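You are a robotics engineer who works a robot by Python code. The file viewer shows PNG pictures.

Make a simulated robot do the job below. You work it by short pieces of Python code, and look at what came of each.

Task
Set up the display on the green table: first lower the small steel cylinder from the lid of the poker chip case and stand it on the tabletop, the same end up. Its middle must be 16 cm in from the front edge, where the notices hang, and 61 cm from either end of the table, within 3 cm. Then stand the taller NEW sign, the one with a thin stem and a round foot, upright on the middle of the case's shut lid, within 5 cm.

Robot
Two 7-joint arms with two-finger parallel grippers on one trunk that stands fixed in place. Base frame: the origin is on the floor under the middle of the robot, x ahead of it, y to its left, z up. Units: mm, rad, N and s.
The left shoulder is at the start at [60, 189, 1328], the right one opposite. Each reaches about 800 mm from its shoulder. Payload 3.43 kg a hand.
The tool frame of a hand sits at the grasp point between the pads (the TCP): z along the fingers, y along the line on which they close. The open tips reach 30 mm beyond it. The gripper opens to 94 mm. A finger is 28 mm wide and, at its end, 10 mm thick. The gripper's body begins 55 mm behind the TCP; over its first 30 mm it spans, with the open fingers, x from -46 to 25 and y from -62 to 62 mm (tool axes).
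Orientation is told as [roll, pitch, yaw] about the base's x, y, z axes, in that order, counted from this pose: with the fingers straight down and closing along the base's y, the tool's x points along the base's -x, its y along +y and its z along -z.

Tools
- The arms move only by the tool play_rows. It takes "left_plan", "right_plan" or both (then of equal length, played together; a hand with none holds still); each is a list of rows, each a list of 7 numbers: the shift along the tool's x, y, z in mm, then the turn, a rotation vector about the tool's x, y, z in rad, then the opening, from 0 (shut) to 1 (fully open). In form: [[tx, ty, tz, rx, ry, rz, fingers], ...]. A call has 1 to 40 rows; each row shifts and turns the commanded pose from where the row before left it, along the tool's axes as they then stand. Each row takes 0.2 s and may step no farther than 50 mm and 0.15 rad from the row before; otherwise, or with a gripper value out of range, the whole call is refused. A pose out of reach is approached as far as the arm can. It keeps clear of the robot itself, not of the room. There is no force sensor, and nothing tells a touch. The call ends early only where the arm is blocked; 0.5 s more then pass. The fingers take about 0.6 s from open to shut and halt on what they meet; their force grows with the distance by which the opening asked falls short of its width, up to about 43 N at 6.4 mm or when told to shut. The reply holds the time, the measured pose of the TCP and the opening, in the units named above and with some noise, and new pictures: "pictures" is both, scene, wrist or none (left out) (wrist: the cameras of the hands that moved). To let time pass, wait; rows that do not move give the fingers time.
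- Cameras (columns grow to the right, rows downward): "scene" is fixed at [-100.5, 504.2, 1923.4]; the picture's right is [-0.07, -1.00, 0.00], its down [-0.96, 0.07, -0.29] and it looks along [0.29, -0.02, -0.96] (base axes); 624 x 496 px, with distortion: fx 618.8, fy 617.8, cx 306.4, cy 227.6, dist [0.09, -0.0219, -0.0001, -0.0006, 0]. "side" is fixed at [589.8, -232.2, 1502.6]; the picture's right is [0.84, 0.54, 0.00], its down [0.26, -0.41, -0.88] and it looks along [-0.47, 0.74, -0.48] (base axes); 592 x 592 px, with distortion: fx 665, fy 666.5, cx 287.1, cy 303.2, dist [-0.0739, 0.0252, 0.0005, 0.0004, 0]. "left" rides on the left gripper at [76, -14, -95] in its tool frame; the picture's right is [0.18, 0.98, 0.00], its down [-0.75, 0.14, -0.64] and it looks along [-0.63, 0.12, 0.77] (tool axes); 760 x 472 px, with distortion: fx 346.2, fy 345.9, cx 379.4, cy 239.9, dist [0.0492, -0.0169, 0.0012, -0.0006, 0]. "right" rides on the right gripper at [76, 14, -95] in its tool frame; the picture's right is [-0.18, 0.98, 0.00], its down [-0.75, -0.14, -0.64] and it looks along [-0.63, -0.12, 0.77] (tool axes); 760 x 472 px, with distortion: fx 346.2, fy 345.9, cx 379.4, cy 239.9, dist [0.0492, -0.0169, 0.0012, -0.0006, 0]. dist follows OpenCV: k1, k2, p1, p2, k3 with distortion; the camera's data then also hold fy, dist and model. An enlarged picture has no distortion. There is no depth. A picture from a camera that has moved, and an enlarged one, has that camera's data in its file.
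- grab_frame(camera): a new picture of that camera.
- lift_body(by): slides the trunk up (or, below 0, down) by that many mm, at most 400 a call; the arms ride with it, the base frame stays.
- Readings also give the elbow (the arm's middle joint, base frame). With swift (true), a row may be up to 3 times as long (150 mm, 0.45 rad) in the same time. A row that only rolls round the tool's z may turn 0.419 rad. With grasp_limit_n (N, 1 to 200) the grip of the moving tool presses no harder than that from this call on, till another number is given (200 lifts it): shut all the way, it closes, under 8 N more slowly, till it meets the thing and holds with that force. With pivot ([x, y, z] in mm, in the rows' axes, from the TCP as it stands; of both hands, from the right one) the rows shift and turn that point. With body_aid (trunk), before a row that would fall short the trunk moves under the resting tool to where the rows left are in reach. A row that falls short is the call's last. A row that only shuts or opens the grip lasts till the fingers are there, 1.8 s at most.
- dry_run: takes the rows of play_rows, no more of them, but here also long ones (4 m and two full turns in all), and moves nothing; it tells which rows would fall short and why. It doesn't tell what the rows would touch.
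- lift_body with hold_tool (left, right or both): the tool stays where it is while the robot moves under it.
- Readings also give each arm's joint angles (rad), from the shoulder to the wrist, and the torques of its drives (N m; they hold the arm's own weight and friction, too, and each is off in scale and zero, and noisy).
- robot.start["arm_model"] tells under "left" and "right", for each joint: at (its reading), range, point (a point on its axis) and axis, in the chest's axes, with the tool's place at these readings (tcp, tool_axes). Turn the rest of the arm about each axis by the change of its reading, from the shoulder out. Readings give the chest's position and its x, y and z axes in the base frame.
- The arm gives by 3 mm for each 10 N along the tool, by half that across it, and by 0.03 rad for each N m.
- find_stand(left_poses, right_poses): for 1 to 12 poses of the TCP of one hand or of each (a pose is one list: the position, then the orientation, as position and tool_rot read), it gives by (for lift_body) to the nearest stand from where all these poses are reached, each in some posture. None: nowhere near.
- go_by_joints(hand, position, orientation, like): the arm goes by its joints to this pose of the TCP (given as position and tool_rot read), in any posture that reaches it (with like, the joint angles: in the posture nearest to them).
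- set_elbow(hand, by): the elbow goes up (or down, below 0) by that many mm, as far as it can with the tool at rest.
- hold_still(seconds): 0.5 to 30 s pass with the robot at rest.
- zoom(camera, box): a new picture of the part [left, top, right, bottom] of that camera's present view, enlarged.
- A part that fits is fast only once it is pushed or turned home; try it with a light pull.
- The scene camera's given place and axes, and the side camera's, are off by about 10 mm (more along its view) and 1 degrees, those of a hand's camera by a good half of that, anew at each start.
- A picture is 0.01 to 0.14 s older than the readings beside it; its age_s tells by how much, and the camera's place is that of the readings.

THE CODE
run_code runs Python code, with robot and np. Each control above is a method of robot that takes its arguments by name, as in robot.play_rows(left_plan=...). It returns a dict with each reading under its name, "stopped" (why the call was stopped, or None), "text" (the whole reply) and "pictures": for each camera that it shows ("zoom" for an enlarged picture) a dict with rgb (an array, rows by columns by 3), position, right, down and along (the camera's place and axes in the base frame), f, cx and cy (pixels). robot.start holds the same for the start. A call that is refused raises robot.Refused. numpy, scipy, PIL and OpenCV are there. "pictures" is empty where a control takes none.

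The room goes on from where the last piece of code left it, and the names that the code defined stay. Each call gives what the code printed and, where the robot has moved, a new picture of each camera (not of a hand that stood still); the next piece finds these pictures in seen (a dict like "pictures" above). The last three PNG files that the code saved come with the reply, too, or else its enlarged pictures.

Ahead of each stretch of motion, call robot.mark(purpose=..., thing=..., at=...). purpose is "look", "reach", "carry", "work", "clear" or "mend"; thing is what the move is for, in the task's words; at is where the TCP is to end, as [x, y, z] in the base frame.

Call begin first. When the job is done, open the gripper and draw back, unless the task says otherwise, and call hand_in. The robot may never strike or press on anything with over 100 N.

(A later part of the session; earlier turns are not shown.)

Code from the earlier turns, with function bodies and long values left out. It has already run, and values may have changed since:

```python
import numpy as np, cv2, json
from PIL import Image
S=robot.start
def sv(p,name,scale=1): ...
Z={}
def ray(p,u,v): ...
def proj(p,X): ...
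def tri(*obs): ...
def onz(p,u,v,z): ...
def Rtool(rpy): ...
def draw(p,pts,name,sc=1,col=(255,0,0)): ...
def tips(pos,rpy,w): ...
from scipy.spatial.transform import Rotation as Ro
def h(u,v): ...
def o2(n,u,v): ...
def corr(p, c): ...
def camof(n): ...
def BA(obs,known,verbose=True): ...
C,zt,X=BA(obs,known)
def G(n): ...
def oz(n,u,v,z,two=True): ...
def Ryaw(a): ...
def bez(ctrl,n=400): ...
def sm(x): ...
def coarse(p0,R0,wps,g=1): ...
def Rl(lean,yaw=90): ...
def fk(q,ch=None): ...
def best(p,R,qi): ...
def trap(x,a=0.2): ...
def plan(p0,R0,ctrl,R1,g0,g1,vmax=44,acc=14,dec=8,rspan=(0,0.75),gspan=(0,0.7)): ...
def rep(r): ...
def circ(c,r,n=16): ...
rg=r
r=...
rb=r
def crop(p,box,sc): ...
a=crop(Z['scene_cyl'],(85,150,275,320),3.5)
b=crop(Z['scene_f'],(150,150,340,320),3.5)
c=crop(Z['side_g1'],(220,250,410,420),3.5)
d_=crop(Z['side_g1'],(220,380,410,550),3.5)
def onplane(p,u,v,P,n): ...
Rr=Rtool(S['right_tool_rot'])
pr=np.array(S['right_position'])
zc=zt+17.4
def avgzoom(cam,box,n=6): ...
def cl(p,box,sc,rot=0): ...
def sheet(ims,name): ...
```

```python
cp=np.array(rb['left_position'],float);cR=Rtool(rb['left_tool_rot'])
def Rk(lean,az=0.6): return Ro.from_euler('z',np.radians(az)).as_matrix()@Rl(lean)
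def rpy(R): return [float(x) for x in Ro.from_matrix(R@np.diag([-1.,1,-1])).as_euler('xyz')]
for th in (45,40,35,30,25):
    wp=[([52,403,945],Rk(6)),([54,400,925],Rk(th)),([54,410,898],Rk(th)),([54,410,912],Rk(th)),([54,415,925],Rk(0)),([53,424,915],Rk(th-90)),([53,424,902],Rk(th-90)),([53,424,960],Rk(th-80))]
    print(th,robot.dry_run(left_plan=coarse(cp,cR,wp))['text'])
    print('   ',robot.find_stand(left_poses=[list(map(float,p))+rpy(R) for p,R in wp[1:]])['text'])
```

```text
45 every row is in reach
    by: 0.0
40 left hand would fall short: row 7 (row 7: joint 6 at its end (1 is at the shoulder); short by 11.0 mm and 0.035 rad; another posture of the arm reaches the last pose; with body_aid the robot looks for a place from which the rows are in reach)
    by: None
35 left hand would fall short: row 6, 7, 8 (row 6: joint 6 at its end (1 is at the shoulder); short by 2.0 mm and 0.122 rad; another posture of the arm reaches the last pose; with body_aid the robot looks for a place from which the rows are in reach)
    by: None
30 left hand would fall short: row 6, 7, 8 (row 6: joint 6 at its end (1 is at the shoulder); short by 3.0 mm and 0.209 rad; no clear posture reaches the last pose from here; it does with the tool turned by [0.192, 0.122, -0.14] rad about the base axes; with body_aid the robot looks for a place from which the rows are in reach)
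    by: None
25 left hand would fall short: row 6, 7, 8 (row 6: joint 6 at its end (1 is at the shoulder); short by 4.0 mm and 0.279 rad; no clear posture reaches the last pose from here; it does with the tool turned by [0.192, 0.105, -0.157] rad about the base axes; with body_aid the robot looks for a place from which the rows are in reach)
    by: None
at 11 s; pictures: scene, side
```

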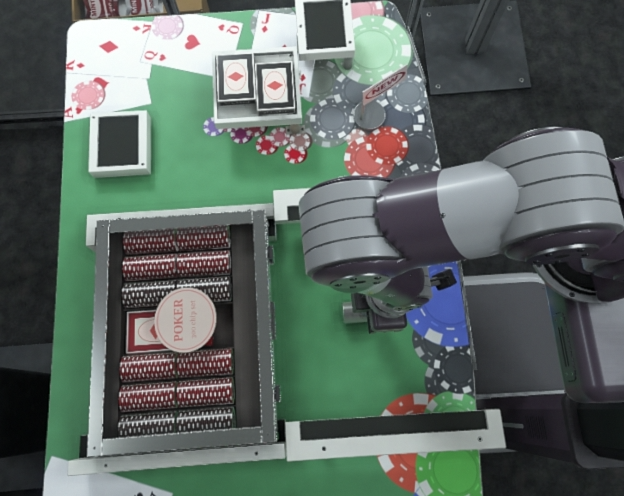

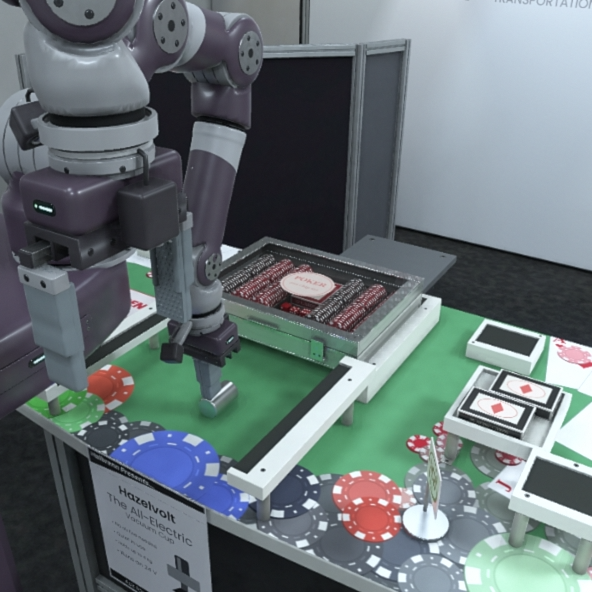

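```python
RG=Rk(46)
PRE=np.array([53.5,394,934.])
r3,pts3,Rs3=plan(cp,cR,[[51.1,404.8,942],[53,400,946],PRE],RG,0,0.8,vmax=10,acc=5,dec=3,rspan=(0.2,1.0),gspan=(0.25,0.8))
print(len(r3))
for p,R in zip(pts3,Rs3): print(p.round(1),round(min((p+R@[sx*14,0,30])[2] for sx in(-1,1)),1))
d=robot.dry_run(left_plan=r3);print(d['text'])
if 'every row' in d['text']:
    robot.mark(purpose='mend',thing='small steel cylinder',at=[float(x) for x in PRE])
    r=robot.play_rows(left_plan=r3);rep(r)
    cp,cR=PRE.copy(),RG.copy()
```

```text
8
[ 51.1 404.8 925.8] 894.5
[ 51.1 404.8 927. ] 895.7
[ 51.2 404.7 930.3] 898.9
[ 51.4 403.9 935.8] 903.5
[ 52.2 401.1 940.8] 907.8
[ 53.1 397.2 939.1] 906.0
[ 53.4 395.3 936.4] 903.8
[ 53.5 394.3 934.6] 903.1
[ 53.5 394.  934. ] 903.1
every row is in reach
None
clock: 12.8
left_position: [52.4, 395.4, 934.5]
left_tool_rot: [-0.007, -0.803, 1.586]
left_gripper_width: 74.8
left_joint angles: [1.665, 1.031, 1.241, 1.707, -0.063, -1.642, -0.058]
left_joint torques: [-0.59, -6.05, -0.96, 1.88, -0.14, -0.6, 0.02]
left_elbow: [37.0, 423.5, 1284.5]
right_position: [282.7, 41.7, 1285.5]
right_tool_rot: [0.0, 0.002, 0.002]
right_gripper_width: 93.8
right_joint angles: [-0.796, 0.169, 0.017, 2.086, 0.002, 0.869, 0.794]
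right_joint torques: [0.09, -8.08, -6.78, -4.55, -0.01, 0.04, -0.01]
right_elbow: [123.0, -123.5, 1639.2]
left joints allow a turn about the tool's z of: [2.967, -2.967]
trunk travel left (down, up): [-905.0, 85.0]
chest position: [-0.3, 0.7, 1332.8]
chest axes: [[1.0, 0.0, 0.0], [0.0, 1.0, -0.0014], [0.0, 0.0014, 1.0]]
at 13 s; pictures: scene, left, side
```

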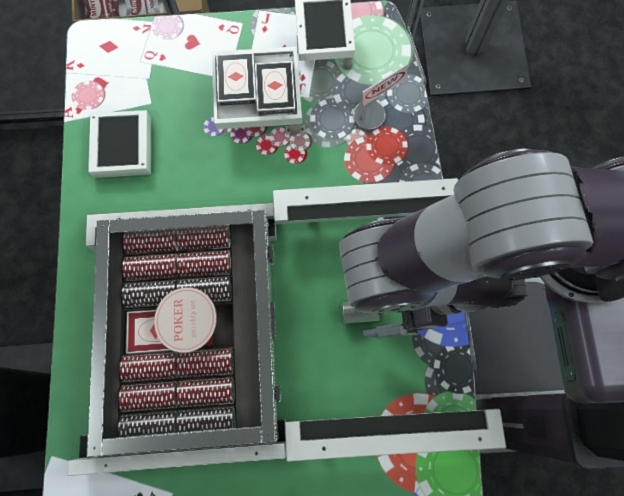

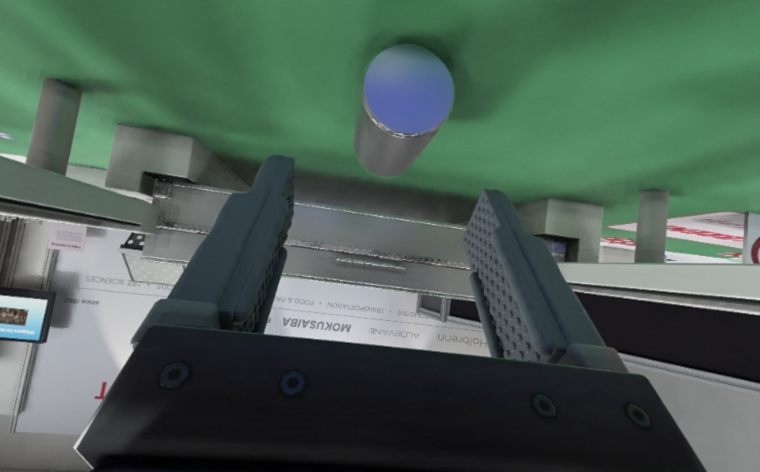

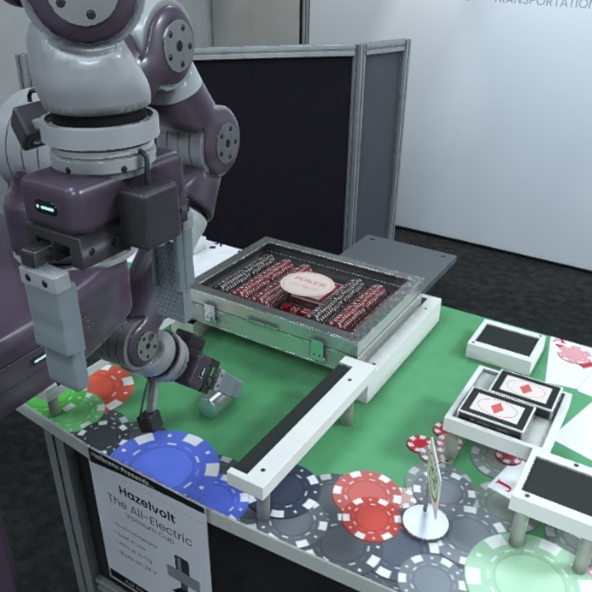

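```python
Z['left_3']=seen['left'];r3r=r
Z['side_3']=robot.zoom(camera='side',box=[130,340,260,450])['pictures']['zoom']
Z['left_3z']=robot.zoom(camera='left',box=[320,35,490,185])['pictures']['zoom']
def circy(c,r,n=12): return np.array([[c[0]+r*np.cos(a),c[1],c[2]+r*np.sin(a)] for a in np.arange(n)*2*np.pi/n])
T3=tips(r['left_position'],r['left_tool_rot'],74.8)
pp=np.r_[T3,circy([54.5,391.5,zt+17.5],17.5,8),circy([54,451,zt+17.5],17.5,8),[G('left_3')['position']]]
draw(G('side_3'),pp,'a.png',2);draw(G('left_3'),pp[:-1],'b.png',2);sv(Z['left_3z'],'c.png',2)
print(G('left_3')['position'])
```

```text
[ 72.50029963 274.35571804 942.84354219]
at 13 s; pictures: a.png, b.png, c.png
```

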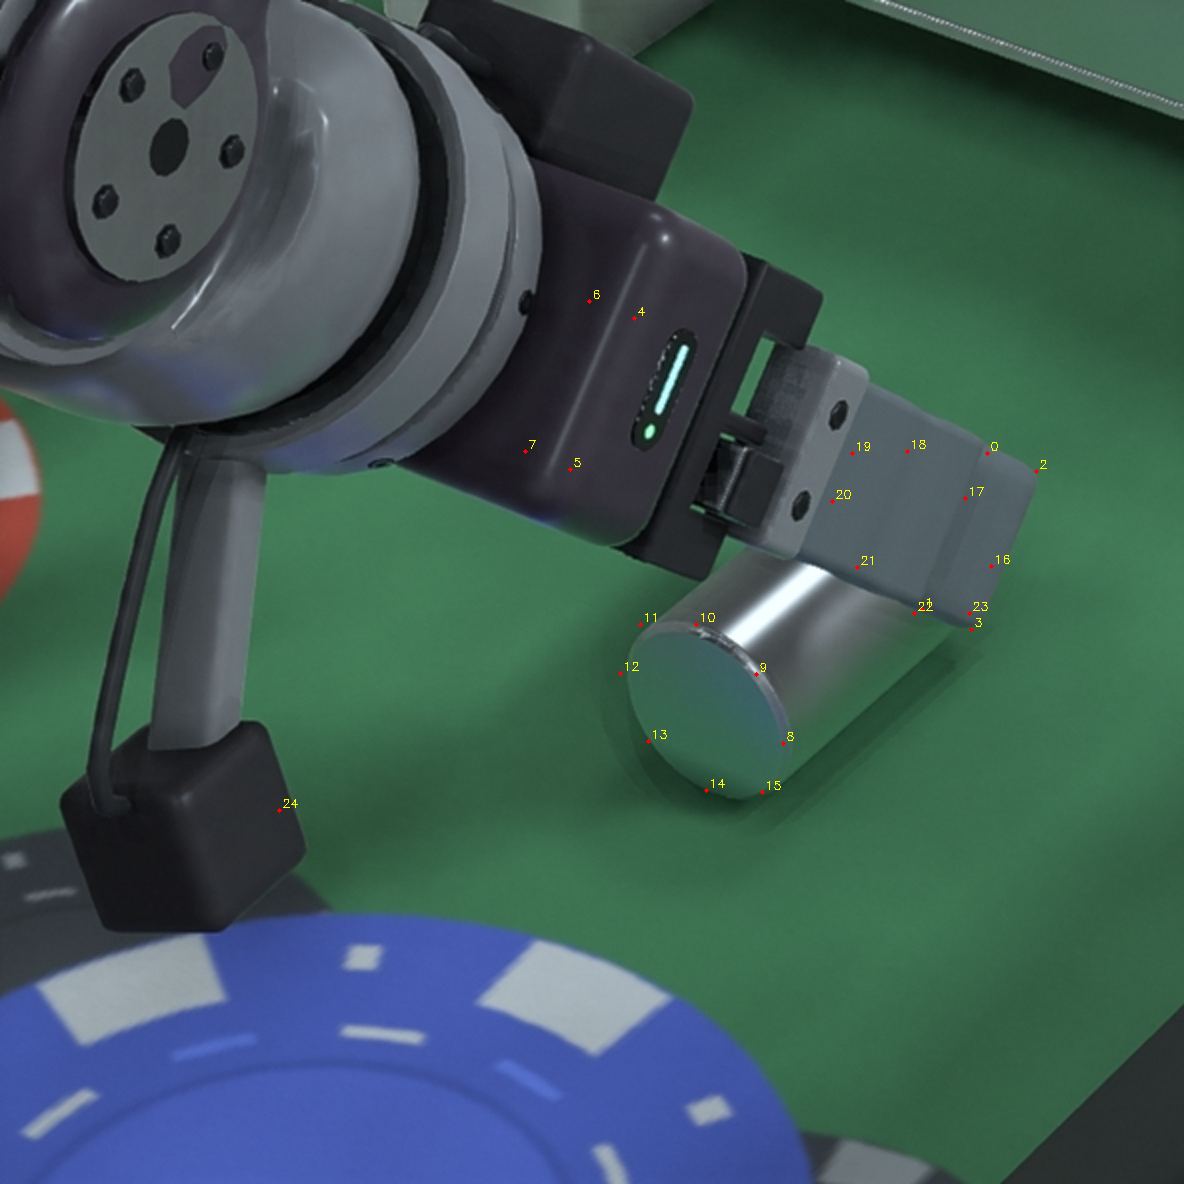

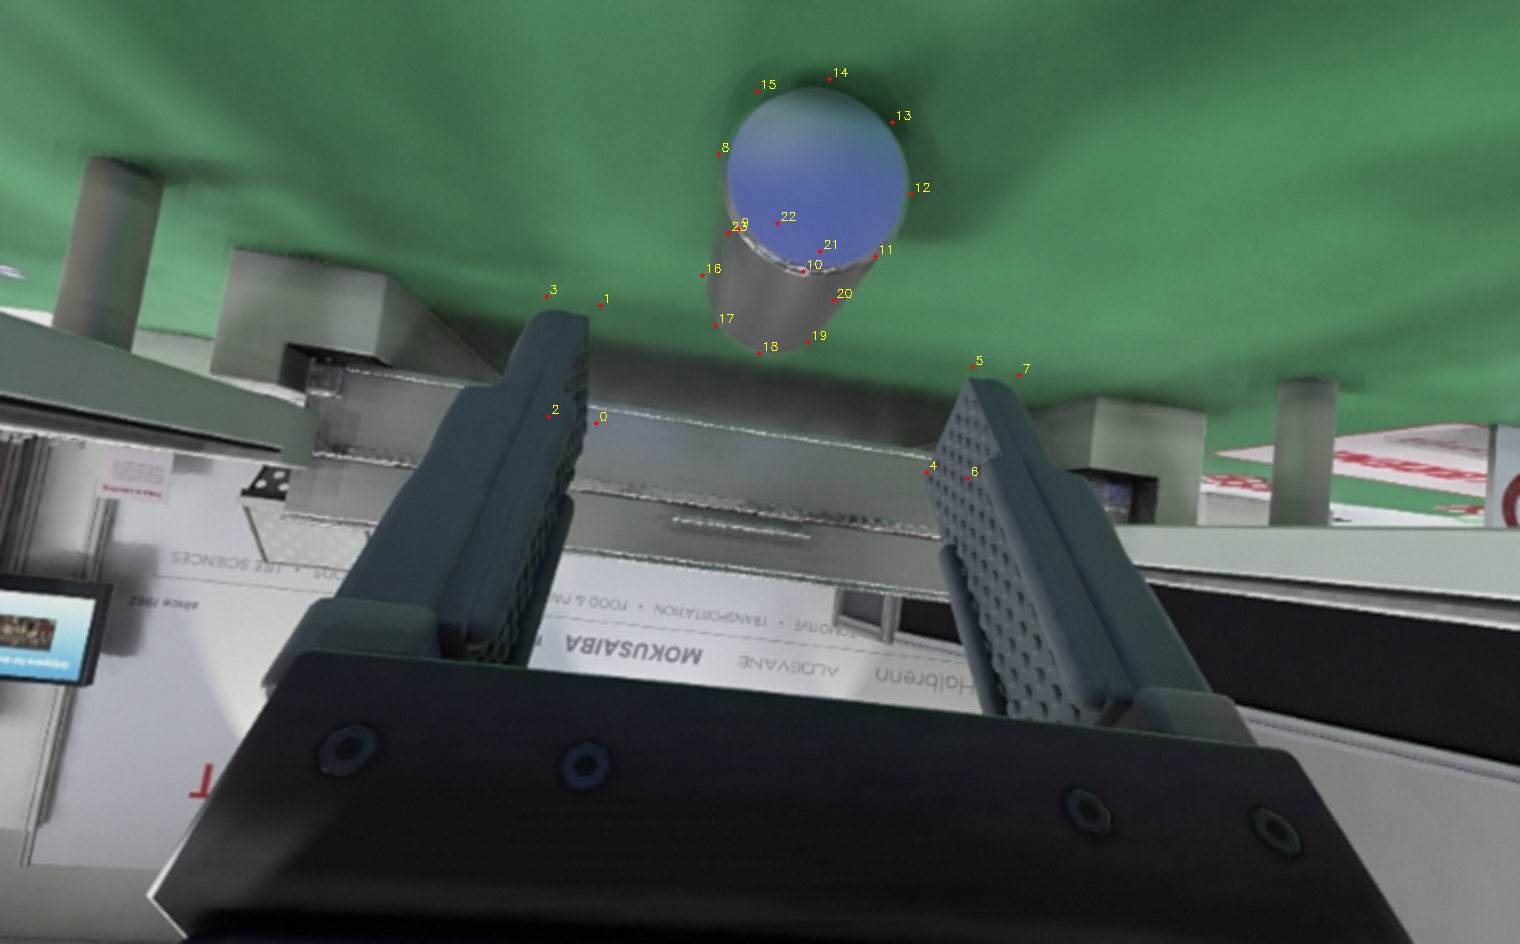

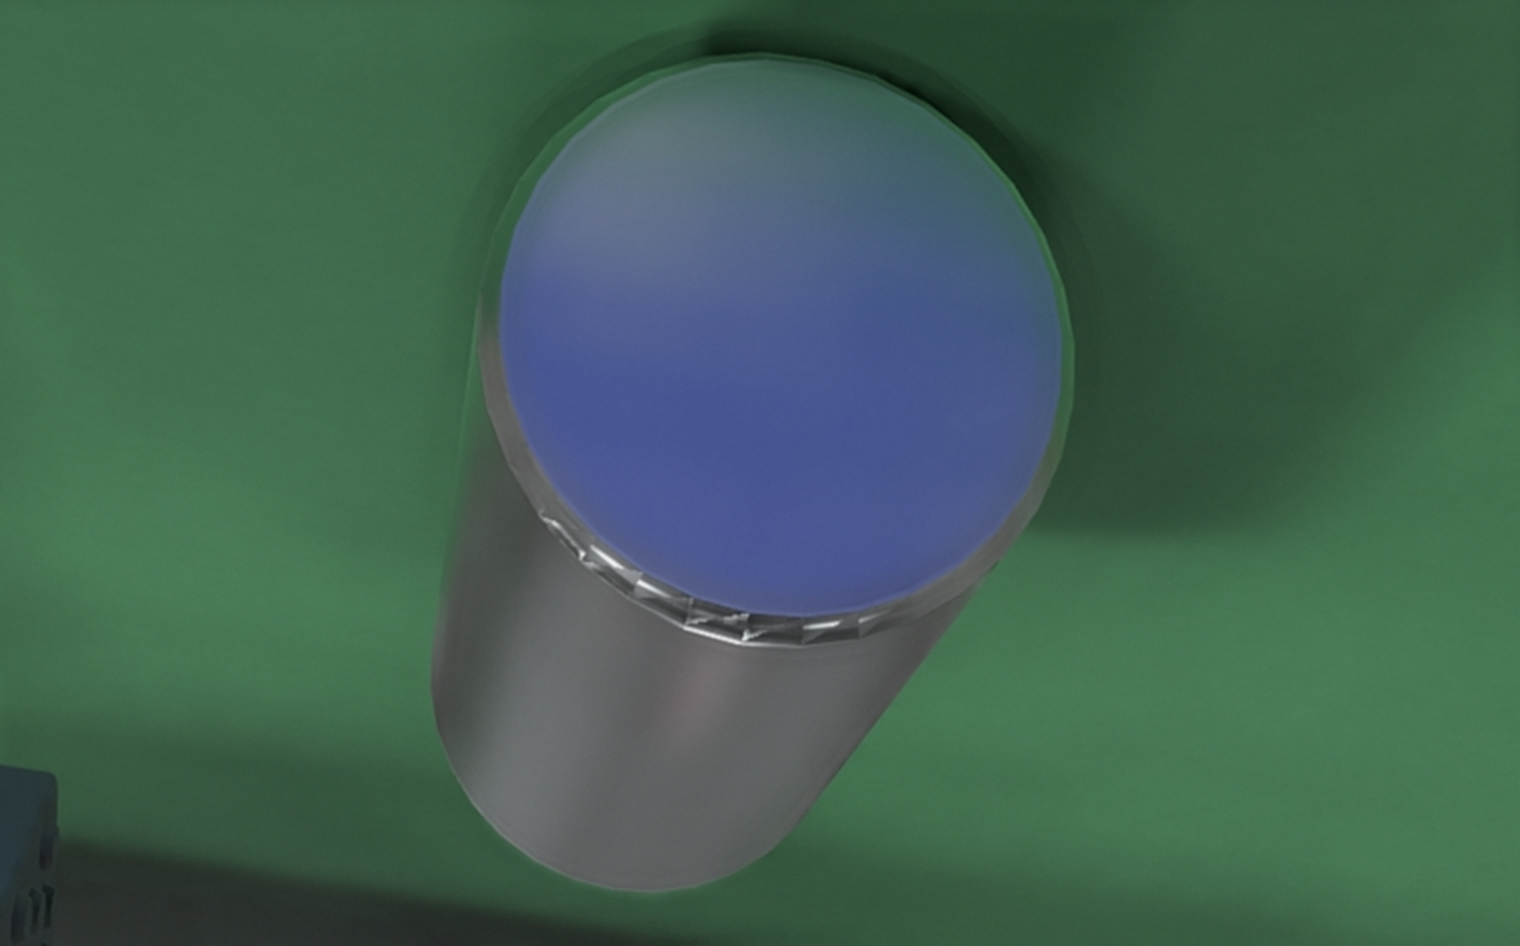

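```python
GP=np.array([55.0,408.5,897.])
r4,pts4,_=plan(cp,cR,[[54.5,403,918],GP],RG,0.8,0.6,vmax=14,acc=7,dec=4)
d=robot.dry_run(left_plan=r4);print(len(r4),d['text'])
robot.mark(purpose='mend',thing='small steel cylinder',at=[float(x) for x in GP])
r=robot.play_rows(left_plan=r4);print(r['stopped'],r['left_position'],r['left_tool_rot'],r['left_joint torques'])
cp=GP.copy()
if r['stopped'] is None:
    r=robot.play_rows(left_plan=[[0,0,0,0,0,0,0]]);rep(r)
    rg2=r
    Z['left_4z']=robot.zoom(camera='left',box=[290,70,500,240])['pictures']['zoom']
    z=robot.zoom(camera='side',box=[150,360,260,450]);Z['side_4']=z['pictures']['zoom'];print(z['text'])
```

```text
6 every row is in reach
None [55.2, 409.0, 899.2] [-0.007, -0.803, 1.586] [-0.72, -6.93, -1.06, 1.85, -0.11, -0.58, -0.01]
None
clock: 15.2
left_position: [55.3, 408.9, 899.4]
left_tool_rot: [-0.007, -0.803, 1.586]
left_gripper_width: 34.3
left_joint angles: [1.62, 1.152, 1.197, 1.56, -0.03, -1.571, -0.023]
left_joint torques: [-0.47, -6.36, -0.97, 1.67, -0.09, -0.78, -0.02]
left_elbow: [48.9, 419.6, 1262.4]
right_position: [282.8, 41.7, 1285.4]
right_tool_rot: [0.0, 0.002, 0.002]
right_gripper_width: 93.8
right_joint angles: [-0.796, 0.169, 0.017, 2.087, 0.002, 0.869, 0.794]
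right_joint torques: [0.06, -8.08, -6.91, -4.59, 0.0, 0.05, 0.02]
right_elbow: [123.0, -123.5, 1639.2]
left joints allow a turn about the tool's z of: [2.967, -2.967]
trunk travel left (down, up): [-905.0, 85.0]
chest position: [-0.1, 0.8, 1332.8]
chest axes: [[1.0, 0.0, -0.0001], [0.0, 1.0, -0.0014], [0.0001, 0.0014, 1.0]]
5.34 times; it has an f, cx and cy of its own
at 15 s; pictures: scene, left, side, 063_zoom.png, 064_zoom.png
```

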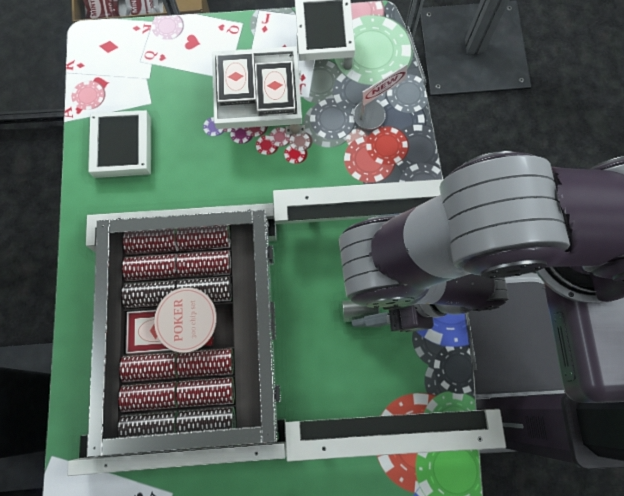

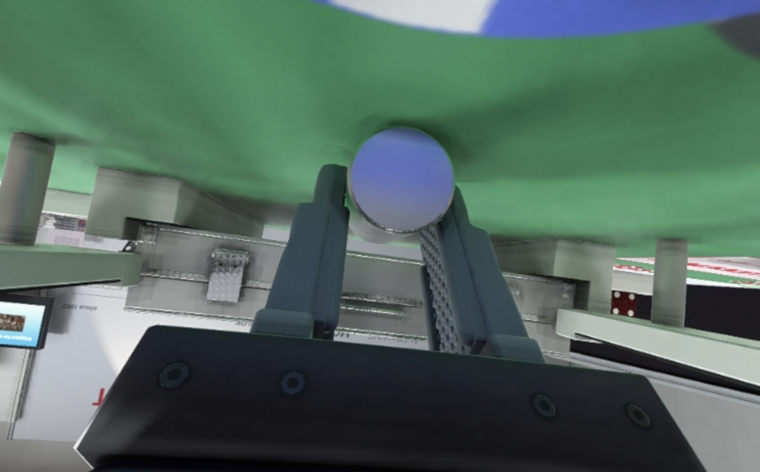

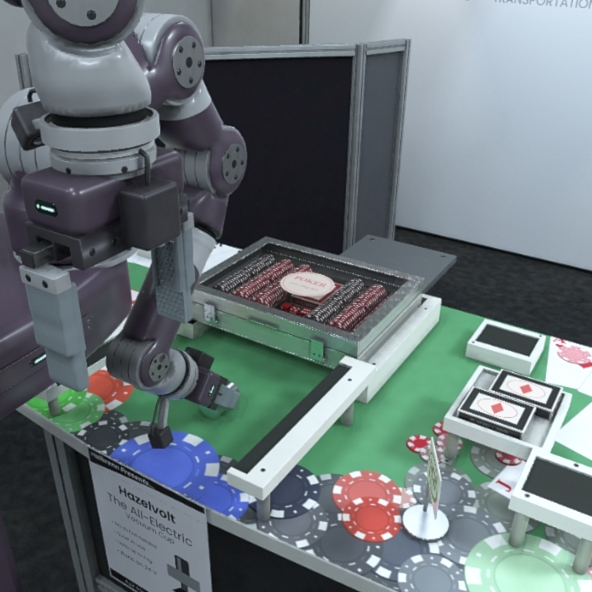

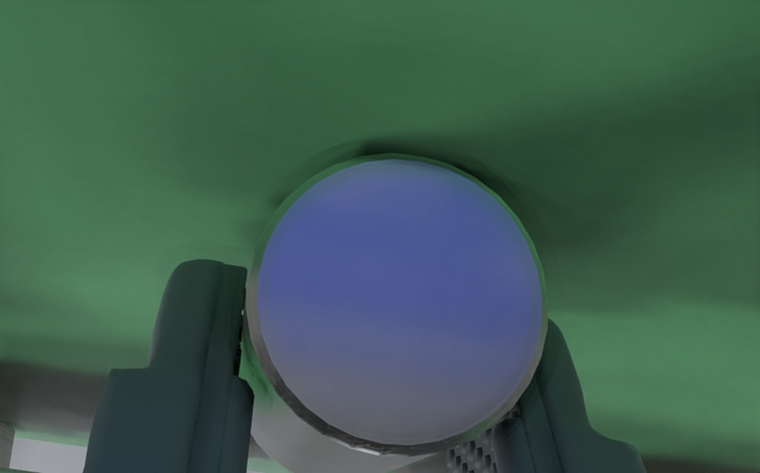

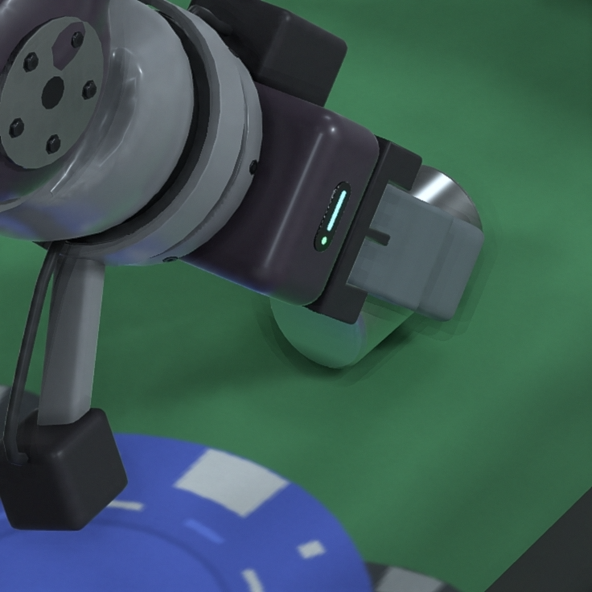

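```python
def rows_from(poses,g):
    rows=[]
    for i in range(len(poses)-1):
        (p0,R0),(p1,R1)=poses[i],poses[i+1]
        gi=g[i] if hasattr(g,'__len__') else g
        rows.append([float(x) for x in np.r_[R0.T@(p1-p0),Ro.from_matrix(R0.T@R1).as_rotvec(),gi]])
    return rows
cc=np.array([54.7,421.3,zt+17.5]);off=np.array(rg2['left_position'])-cc;c0=cp-off
offT=RG.T@off
def pose(c,phi): 
    R=Rk(46-phi);return (np.array(c,float)+R@offT,R)
ps=[(cp,cR)]+[pose(c0+[0,dy,dz],ph) for dy,dz,ph in [(0,2,0),(0,7,1),(-1,13,5),(-2,18,11),(-3,21,17),(-4,23,22),(-4,23.5,24)]]
r5=rows_from(ps,0)
cE=np.array([52,405,zt+30])
ps2=[ps[-1]]
N=12
for i in range(1,N+1):
    f=float(trap(i/N,0.2));ps2.append(pose((c0+[0,-4,23.5])*(1-f)+(cE+[0,0,6])*f,24+66*f))
r6=rows_from(ps2,0)
r7=rows_from([ps2[-1],pose(cE,90)],0)
d=robot.dry_run(left_plan=r5+r6+r7);print(d['text'],np.abs(np.array(r6)).max(0),ps2[-1][0])
if 'every row' in d['text']:
    robot.mark(purpose='mend',thing='small steel cylinder',at=[float(x) for x in ps[-1][0]])
    r=robot.play_rows(left_plan=r5);rep(r);cp,cR=ps[-1]
    Z['left_5z']=robot.zoom(camera='left',box=[290,70,500,240])['pictures']['zoom']
    Z['side_5']=robot.zoom(camera='side',box=[160,340,270,440])['pictures']['zoom']
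```

```text
every row is in reach [1.77266237e+00 2.62966941e-01 1.73091982e+00 2.70025947e-17
 1.19991386e-01 8.84893162e-19 0.00000000e+00] [ 52.25350377 425.68674359 909.62264848]
None
clock: 17.8
left_position: [56.2, 416.2, 924.6]
left_tool_rot: [0.0, -0.386, 1.583]
left_gripper_width: 34.2
left_joint angles: [1.597, 0.857, 0.976, 1.881, -0.007, -0.963, -0.009]
left_joint torques: [-0.83, -8.22, -5.26, 1.56, -0.08, -0.49, -0.02]
left_elbow: [53.1, 453.5, 1363.4]
right_position: [282.8, 41.9, 1285.4]
right_tool_rot: [0.0, 0.002, 0.002]
right_gripper_width: 93.8
right_joint angles: [-0.796, 0.168, 0.017, 2.087, 0.003, 0.869, 0.792]
right_joint torques: [0.01, -8.13, -6.77, -4.55, 0.0, 0.02, 0.01]
right_elbow: [122.2, -124.8, 1640.3]
left joints allow a turn about the tool's z of: [2.967, -2.967]
trunk travel left (down, up): [-905.0, 85.0]
chest position: [0.0, 2.6, 1332.0]
chest axes: [[1.0, 0.0, -0.0001], [0.0, 1.0, -0.0019], [0.0001, 0.0019, 1.0]]
at 18 s; pictures: scene, left, side, 068_zoom.png, 069_zoom.png
```

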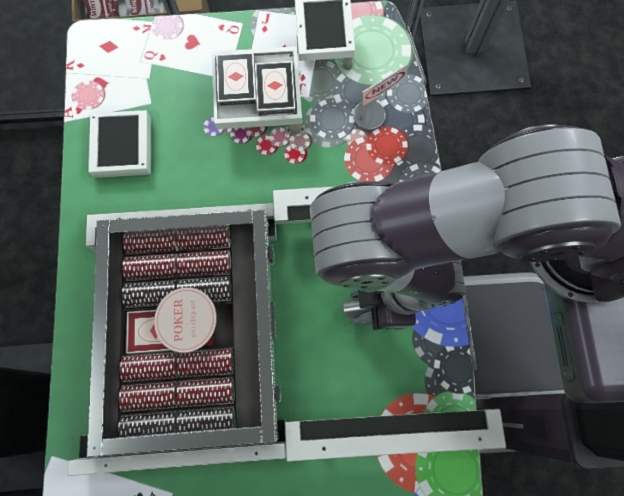

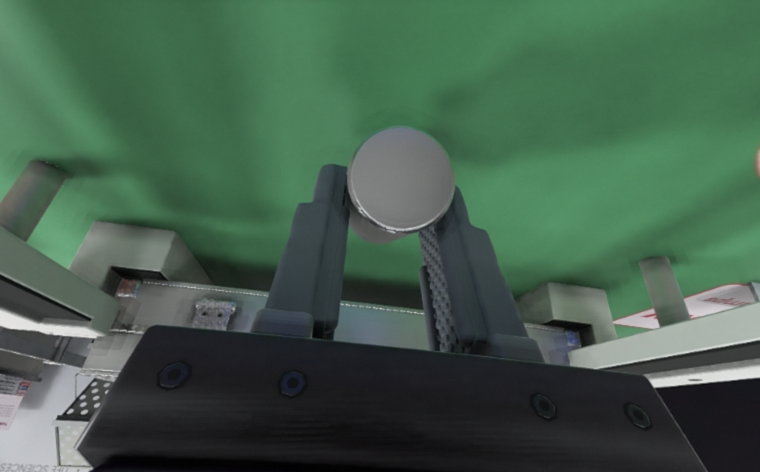

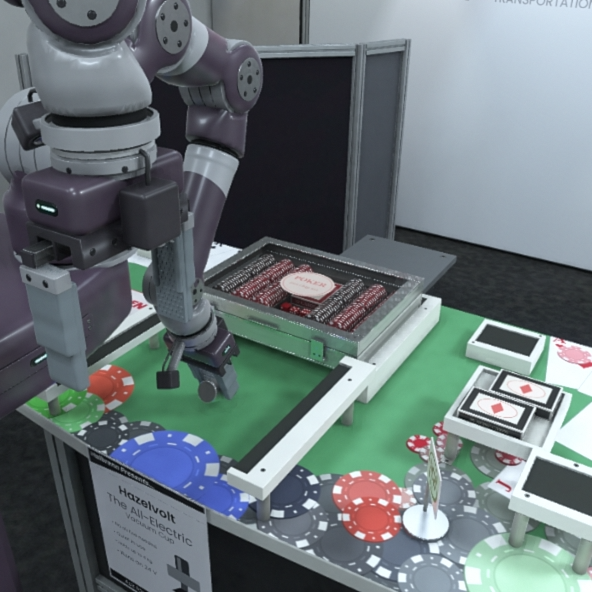

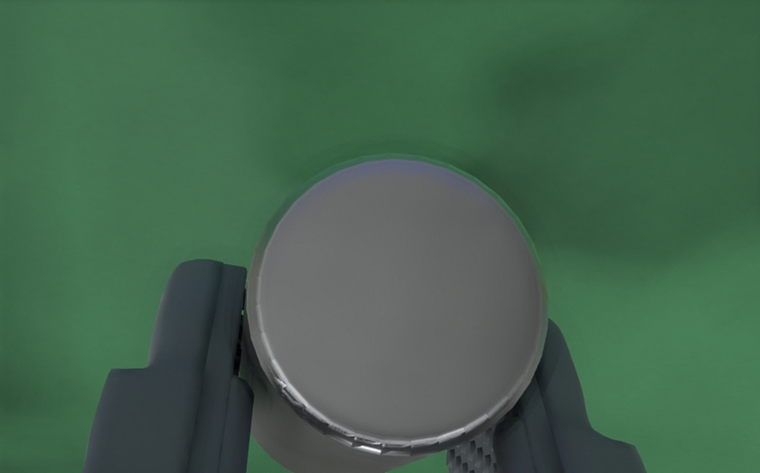

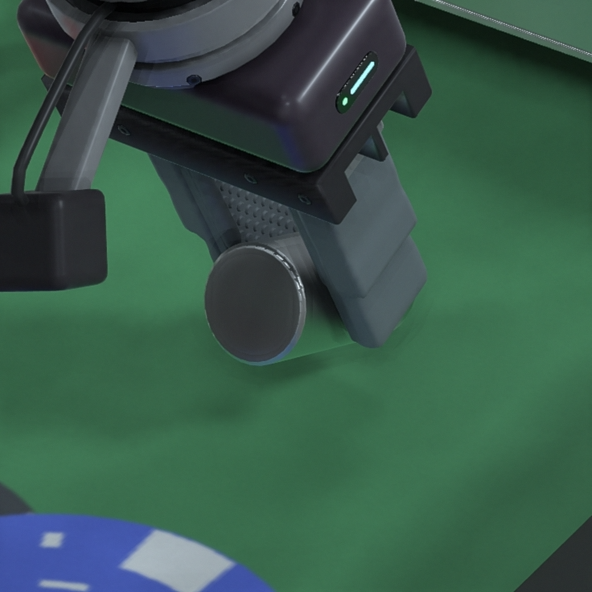

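```python
ps2=[(cp,cR)]
N=12
for i in range(1,N+1):
    f=float(trap(i/N,0.2));c=(c0+[0,-4,23.5])*(1-f)+(cE+[0,0,6])*f
    c[2]=c0[2]+23.5+2*np.sin(np.pi*f)-(c0[2]+23.5-cE[2]-3)*f**3
    ps2.append(pose(c,24+66*f))
r6=rows_from(ps2,0)
d=robot.dry_run(left_plan=r6);print(d['text'])
if 'every row' in d['text']:
    robot.mark(purpose='carry',thing='small steel cylinder',at=[float(x) for x in pose(cE,90)[0]])
    r=robot.play_rows(left_plan=r6);rep(r);cp,cR=ps2[-1]
    Rm=Rtool(r['left_tool_rot']);Rg=Rtool(rg2['left_tool_rot'])
    cm=np.array(r['left_position'])-Rm@Rg.T@off
    print('cmd',cp,'cyl centre',cm,'gap',cm[2]-30-zt,'axis',Rm@Rg.T@[0,-1,0])
    Z['left_6z']=robot.zoom(camera='left',box=[290,70,500,240])['pictures']['zoom']
    Z['side_6']=robot.zoom(camera='side',box=[170,320,290,440])['pictures']['zoom']
```

```text
every row is in reach
None
clock: 20.7
left_position: [52.9, 426.9, 907.9]
left_tool_rot: [-0.004, 0.765, 1.581]
left_gripper_width: 34.2
left_joint angles: [1.597, 1.333, 0.33, 1.351, -0.01, 0.888, -0.005]
left_joint torques: [-0.73, -11.96, -8.04, -0.29, -0.05, 1.11, 0.0]
left_elbow: [50.8, 495.9, 1320.4]
right_position: [282.8, 41.7, 1285.4]
right_tool_rot: [0.0, 0.002, 0.002]
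right_gripper_width: 93.8
right_joint angles: [-0.794, 0.166, 0.017, 2.089, 0.003, 0.867, 0.791]
right_joint torques: [-0.16, -7.71, -6.83, -4.74, -0.03, 0.06, 0.04]
right_elbow: [122.7, -127.3, 1639.2]
left joints allow a turn about the tool's z of: [2.967, -2.967]
trunk travel left (down, up): [-905.0, 85.0]
chest position: [0.0, 3.0, 1332.0]
chest axes: [[1.0, 0.0, -0.0001], [0.0, 1.0, -0.0022], [0.0001, 0.0022, 1.0]]
cmd [ 52.25350377 425.68674359 906.62264848] cyl centre [ 52.62941278 406.24891346 895.43548951] gap 4.218444199291412 axis [-0.01301603 -0.00289962  0.99991108]
at 21 s; pictures: scene, left, side, 073_zoom.png, 074_zoom.png
```

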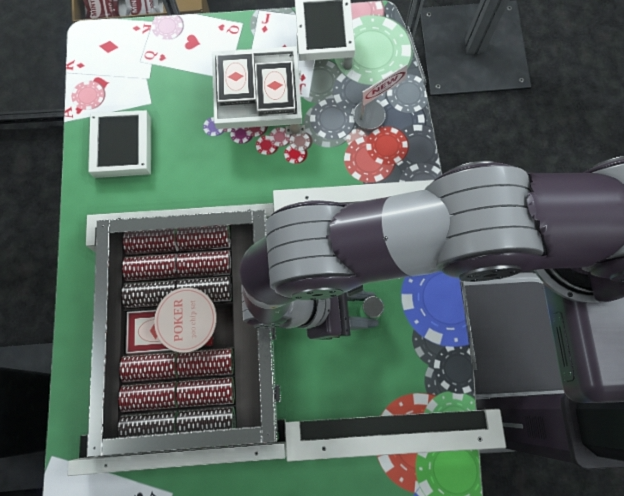

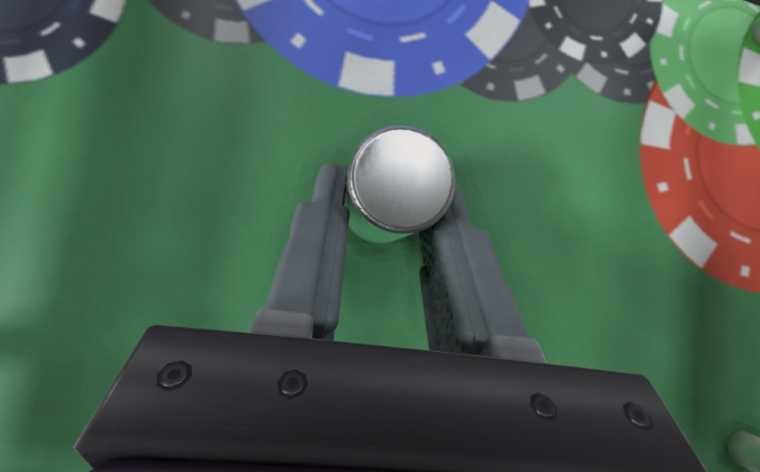

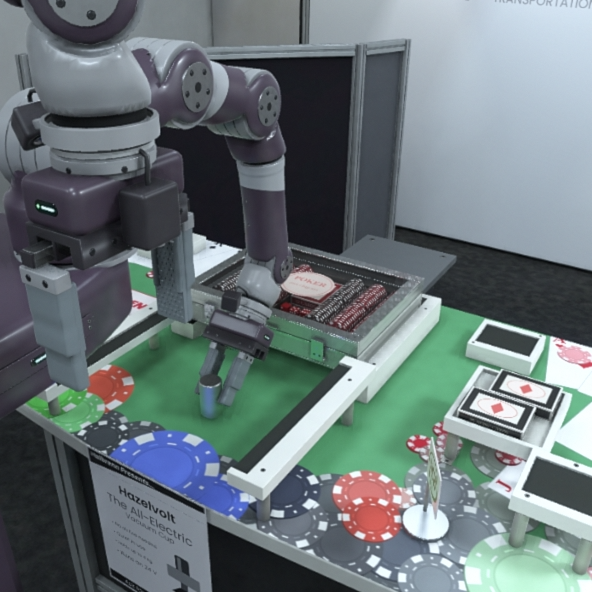

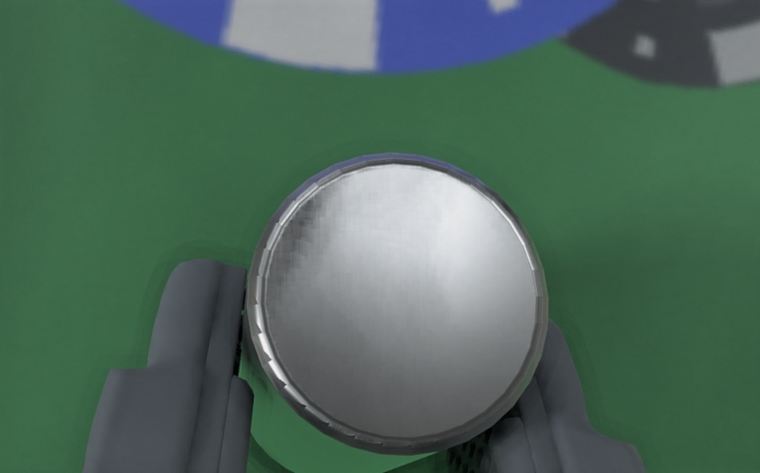

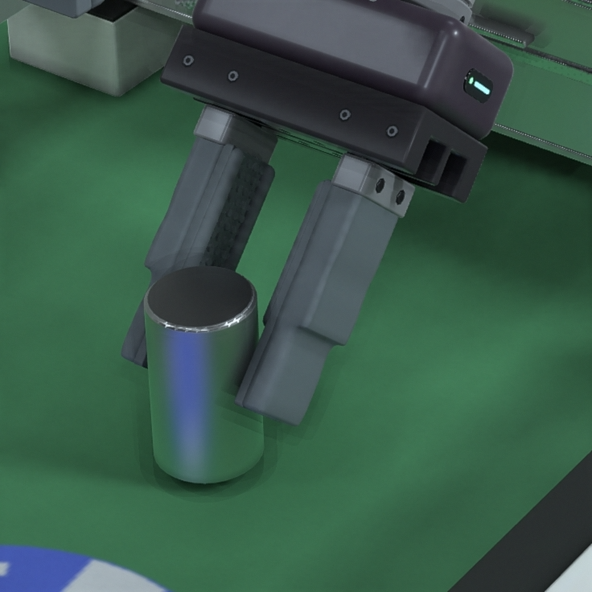

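```python
ps=[(cp,cR)]+[(cp+[0,0,-dz],cR) for dz in (2.2,3.9,4.8)]
robot.mark(purpose='carry',thing='small steel cylinder',at=[float(x) for x in ps[-1][0]])
r=robot.play_rows(left_plan=rows_from(ps,0));cp=ps[-1][0]
cm=np.array(r['left_position'])-Rtool(r['left_tool_rot'])@Rg.T@off
print(r['stopped'],r['left_position'],r['left_gripper_width'],r['left_joint torques'],'gap',cm[2]-30-zt)
if cm[2]-30-zt<1.2:
    robot.mark(purpose='clear',thing='small steel cylinder',at=[float(x) for x in cp])
    r=robot.play_rows(left_plan=[[0,0,0,0,0,0,0.72]]);rep(r)
    Z['side_7']=robot.zoom(camera='side',box=[170,320,290,440])['pictures']['zoom']
```

```text
None [52.4, 427.7, 903.2] 34.2 [-0.4, -9.95, -7.45, -0.47, -0.05, 0.2, 0.04] gap -0.4402363980774453
None
clock: 22.5
left_position: [52.4, 426.5, 902.1]
left_tool_rot: [-0.005, 0.767, 1.581]
left_gripper_width: 68.3
left_joint angles: [1.597, 1.354, 0.325, 1.332, -0.009, 0.897, -0.007]
left_joint torques: [-0.68, -10.92, -7.73, -0.44, -0.06, 0.6, 0.03]
left_elbow: [52.1, 497.2, 1316.9]
right_position: [282.7, 41.5, 1285.4]
right_tool_rot: [0.0, 0.002, 0.002]
right_gripper_width: 93.8
right_joint angles: [-0.794, 0.168, 0.017, 2.089, 0.003, 0.867, 0.791]
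right_joint torques: [-0.21, -7.81, -6.77, -4.73, -0.04, 0.05, 0.04]
right_elbow: [124.9, -124.0, 1638.3]
left joints allow a turn about the tool's z of: [2.967, -2.967]
trunk travel left (down, up): [-905.0, 85.0]
chest position: [-0.1, 2.5, 1332.0]
chest axes: [[1.0, 0.0, 0.0], [0.0, 1.0, -0.0018], [0.0, 0.0018, 1.0]]
at 23 s; pictures: scene, left, side, 078_zoom.png
```

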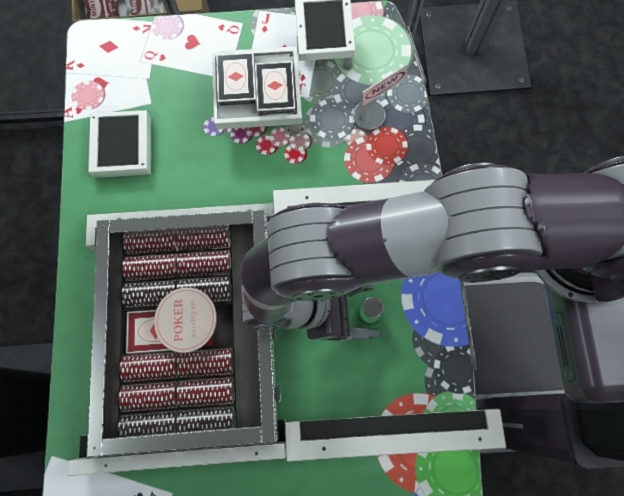

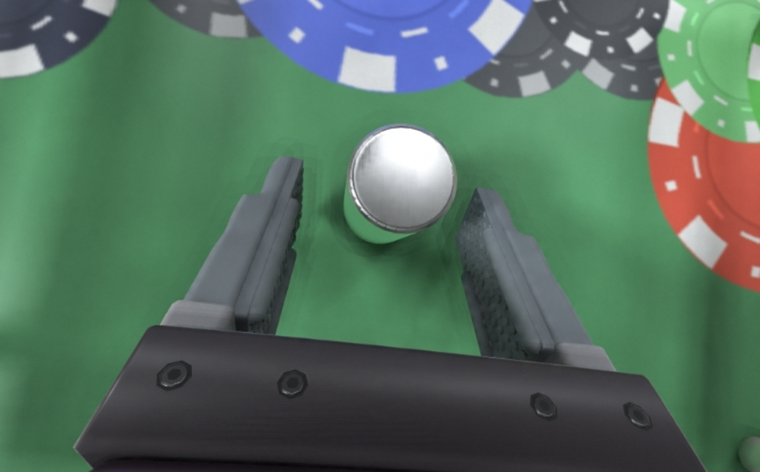

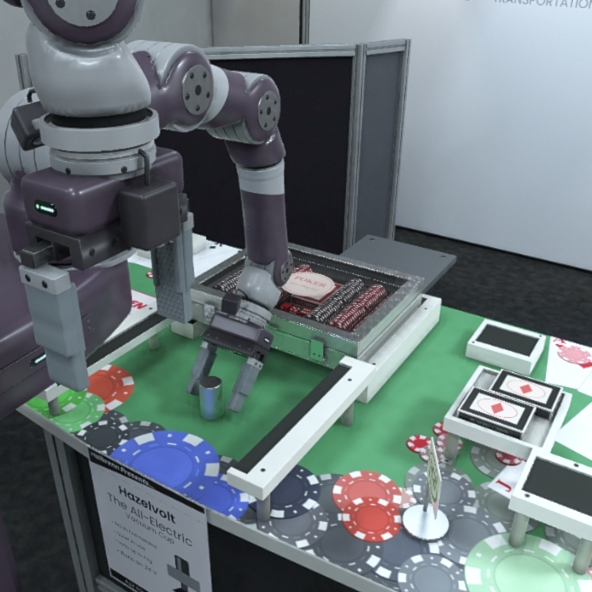

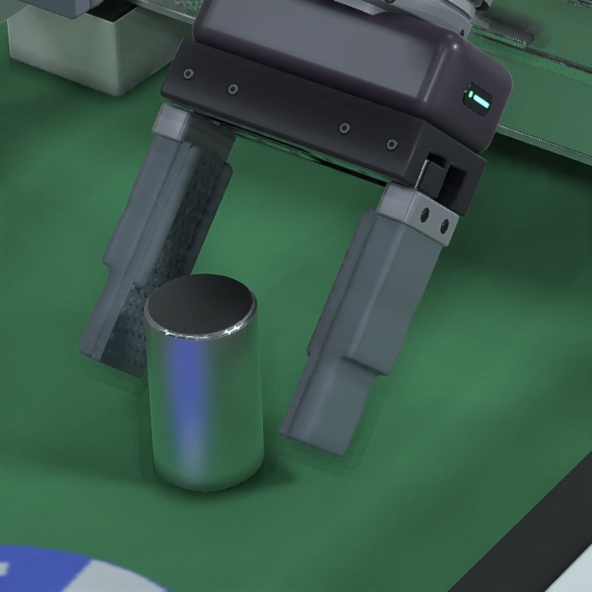

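```python
Z['left_7']=seen['left']
Z['scene_7']=robot.zoom(camera='scene',box=[330,275,430,355])['pictures']['zoom']
Z['side_7b']=robot.zoom(camera='side',box=[165,350,255,440])['pictures']['zoom']
Z['side_sign2']=robot.zoom(camera='side',box=[385,430,480,545])['pictures']['zoom']
sv(Z['scene_7'],'a.png',1.5)
sheet([cl(Z['scene_cyl'],(175,165,220,280),8,-90),cl(Z['scene_rim'],(140,90,190,360),4.5,-90),cl(Z['side_cyl'],(266,142,384,174),10),cl(Z['side_7'],(142,310,260,345),10)],'b.png')
# rectified top view of the table from the first scene picture
xs=np.arange(700,-260,-1.);ys=np.arange(1000,200,-1.)
XX,YY=np.meshgrid(xs,ys,indexing='ij');uv=proj(G('scene_0'),np.c_[XX.ravel(),YY.ravel(),np.full(XX.size,zt)]).reshape(*XX.shape,2).astype(np.float32)
top=cv2.remap(Z['scene_0']['rgb'],uv[...,0],uv[...,1],cv2.INTER_CUBIC)
for y in (243,405): cv2.line(top,(1000-y,0),(1000-y,959),(255,255,0),1)
for x in (662,52): cv2.line(top,(0,700-x),(799,700-x),(255,255,0),1)
sv(top,'c.png',1.2)
```

```text
at 23 s; pictures: a.png, b.png, c.png
```

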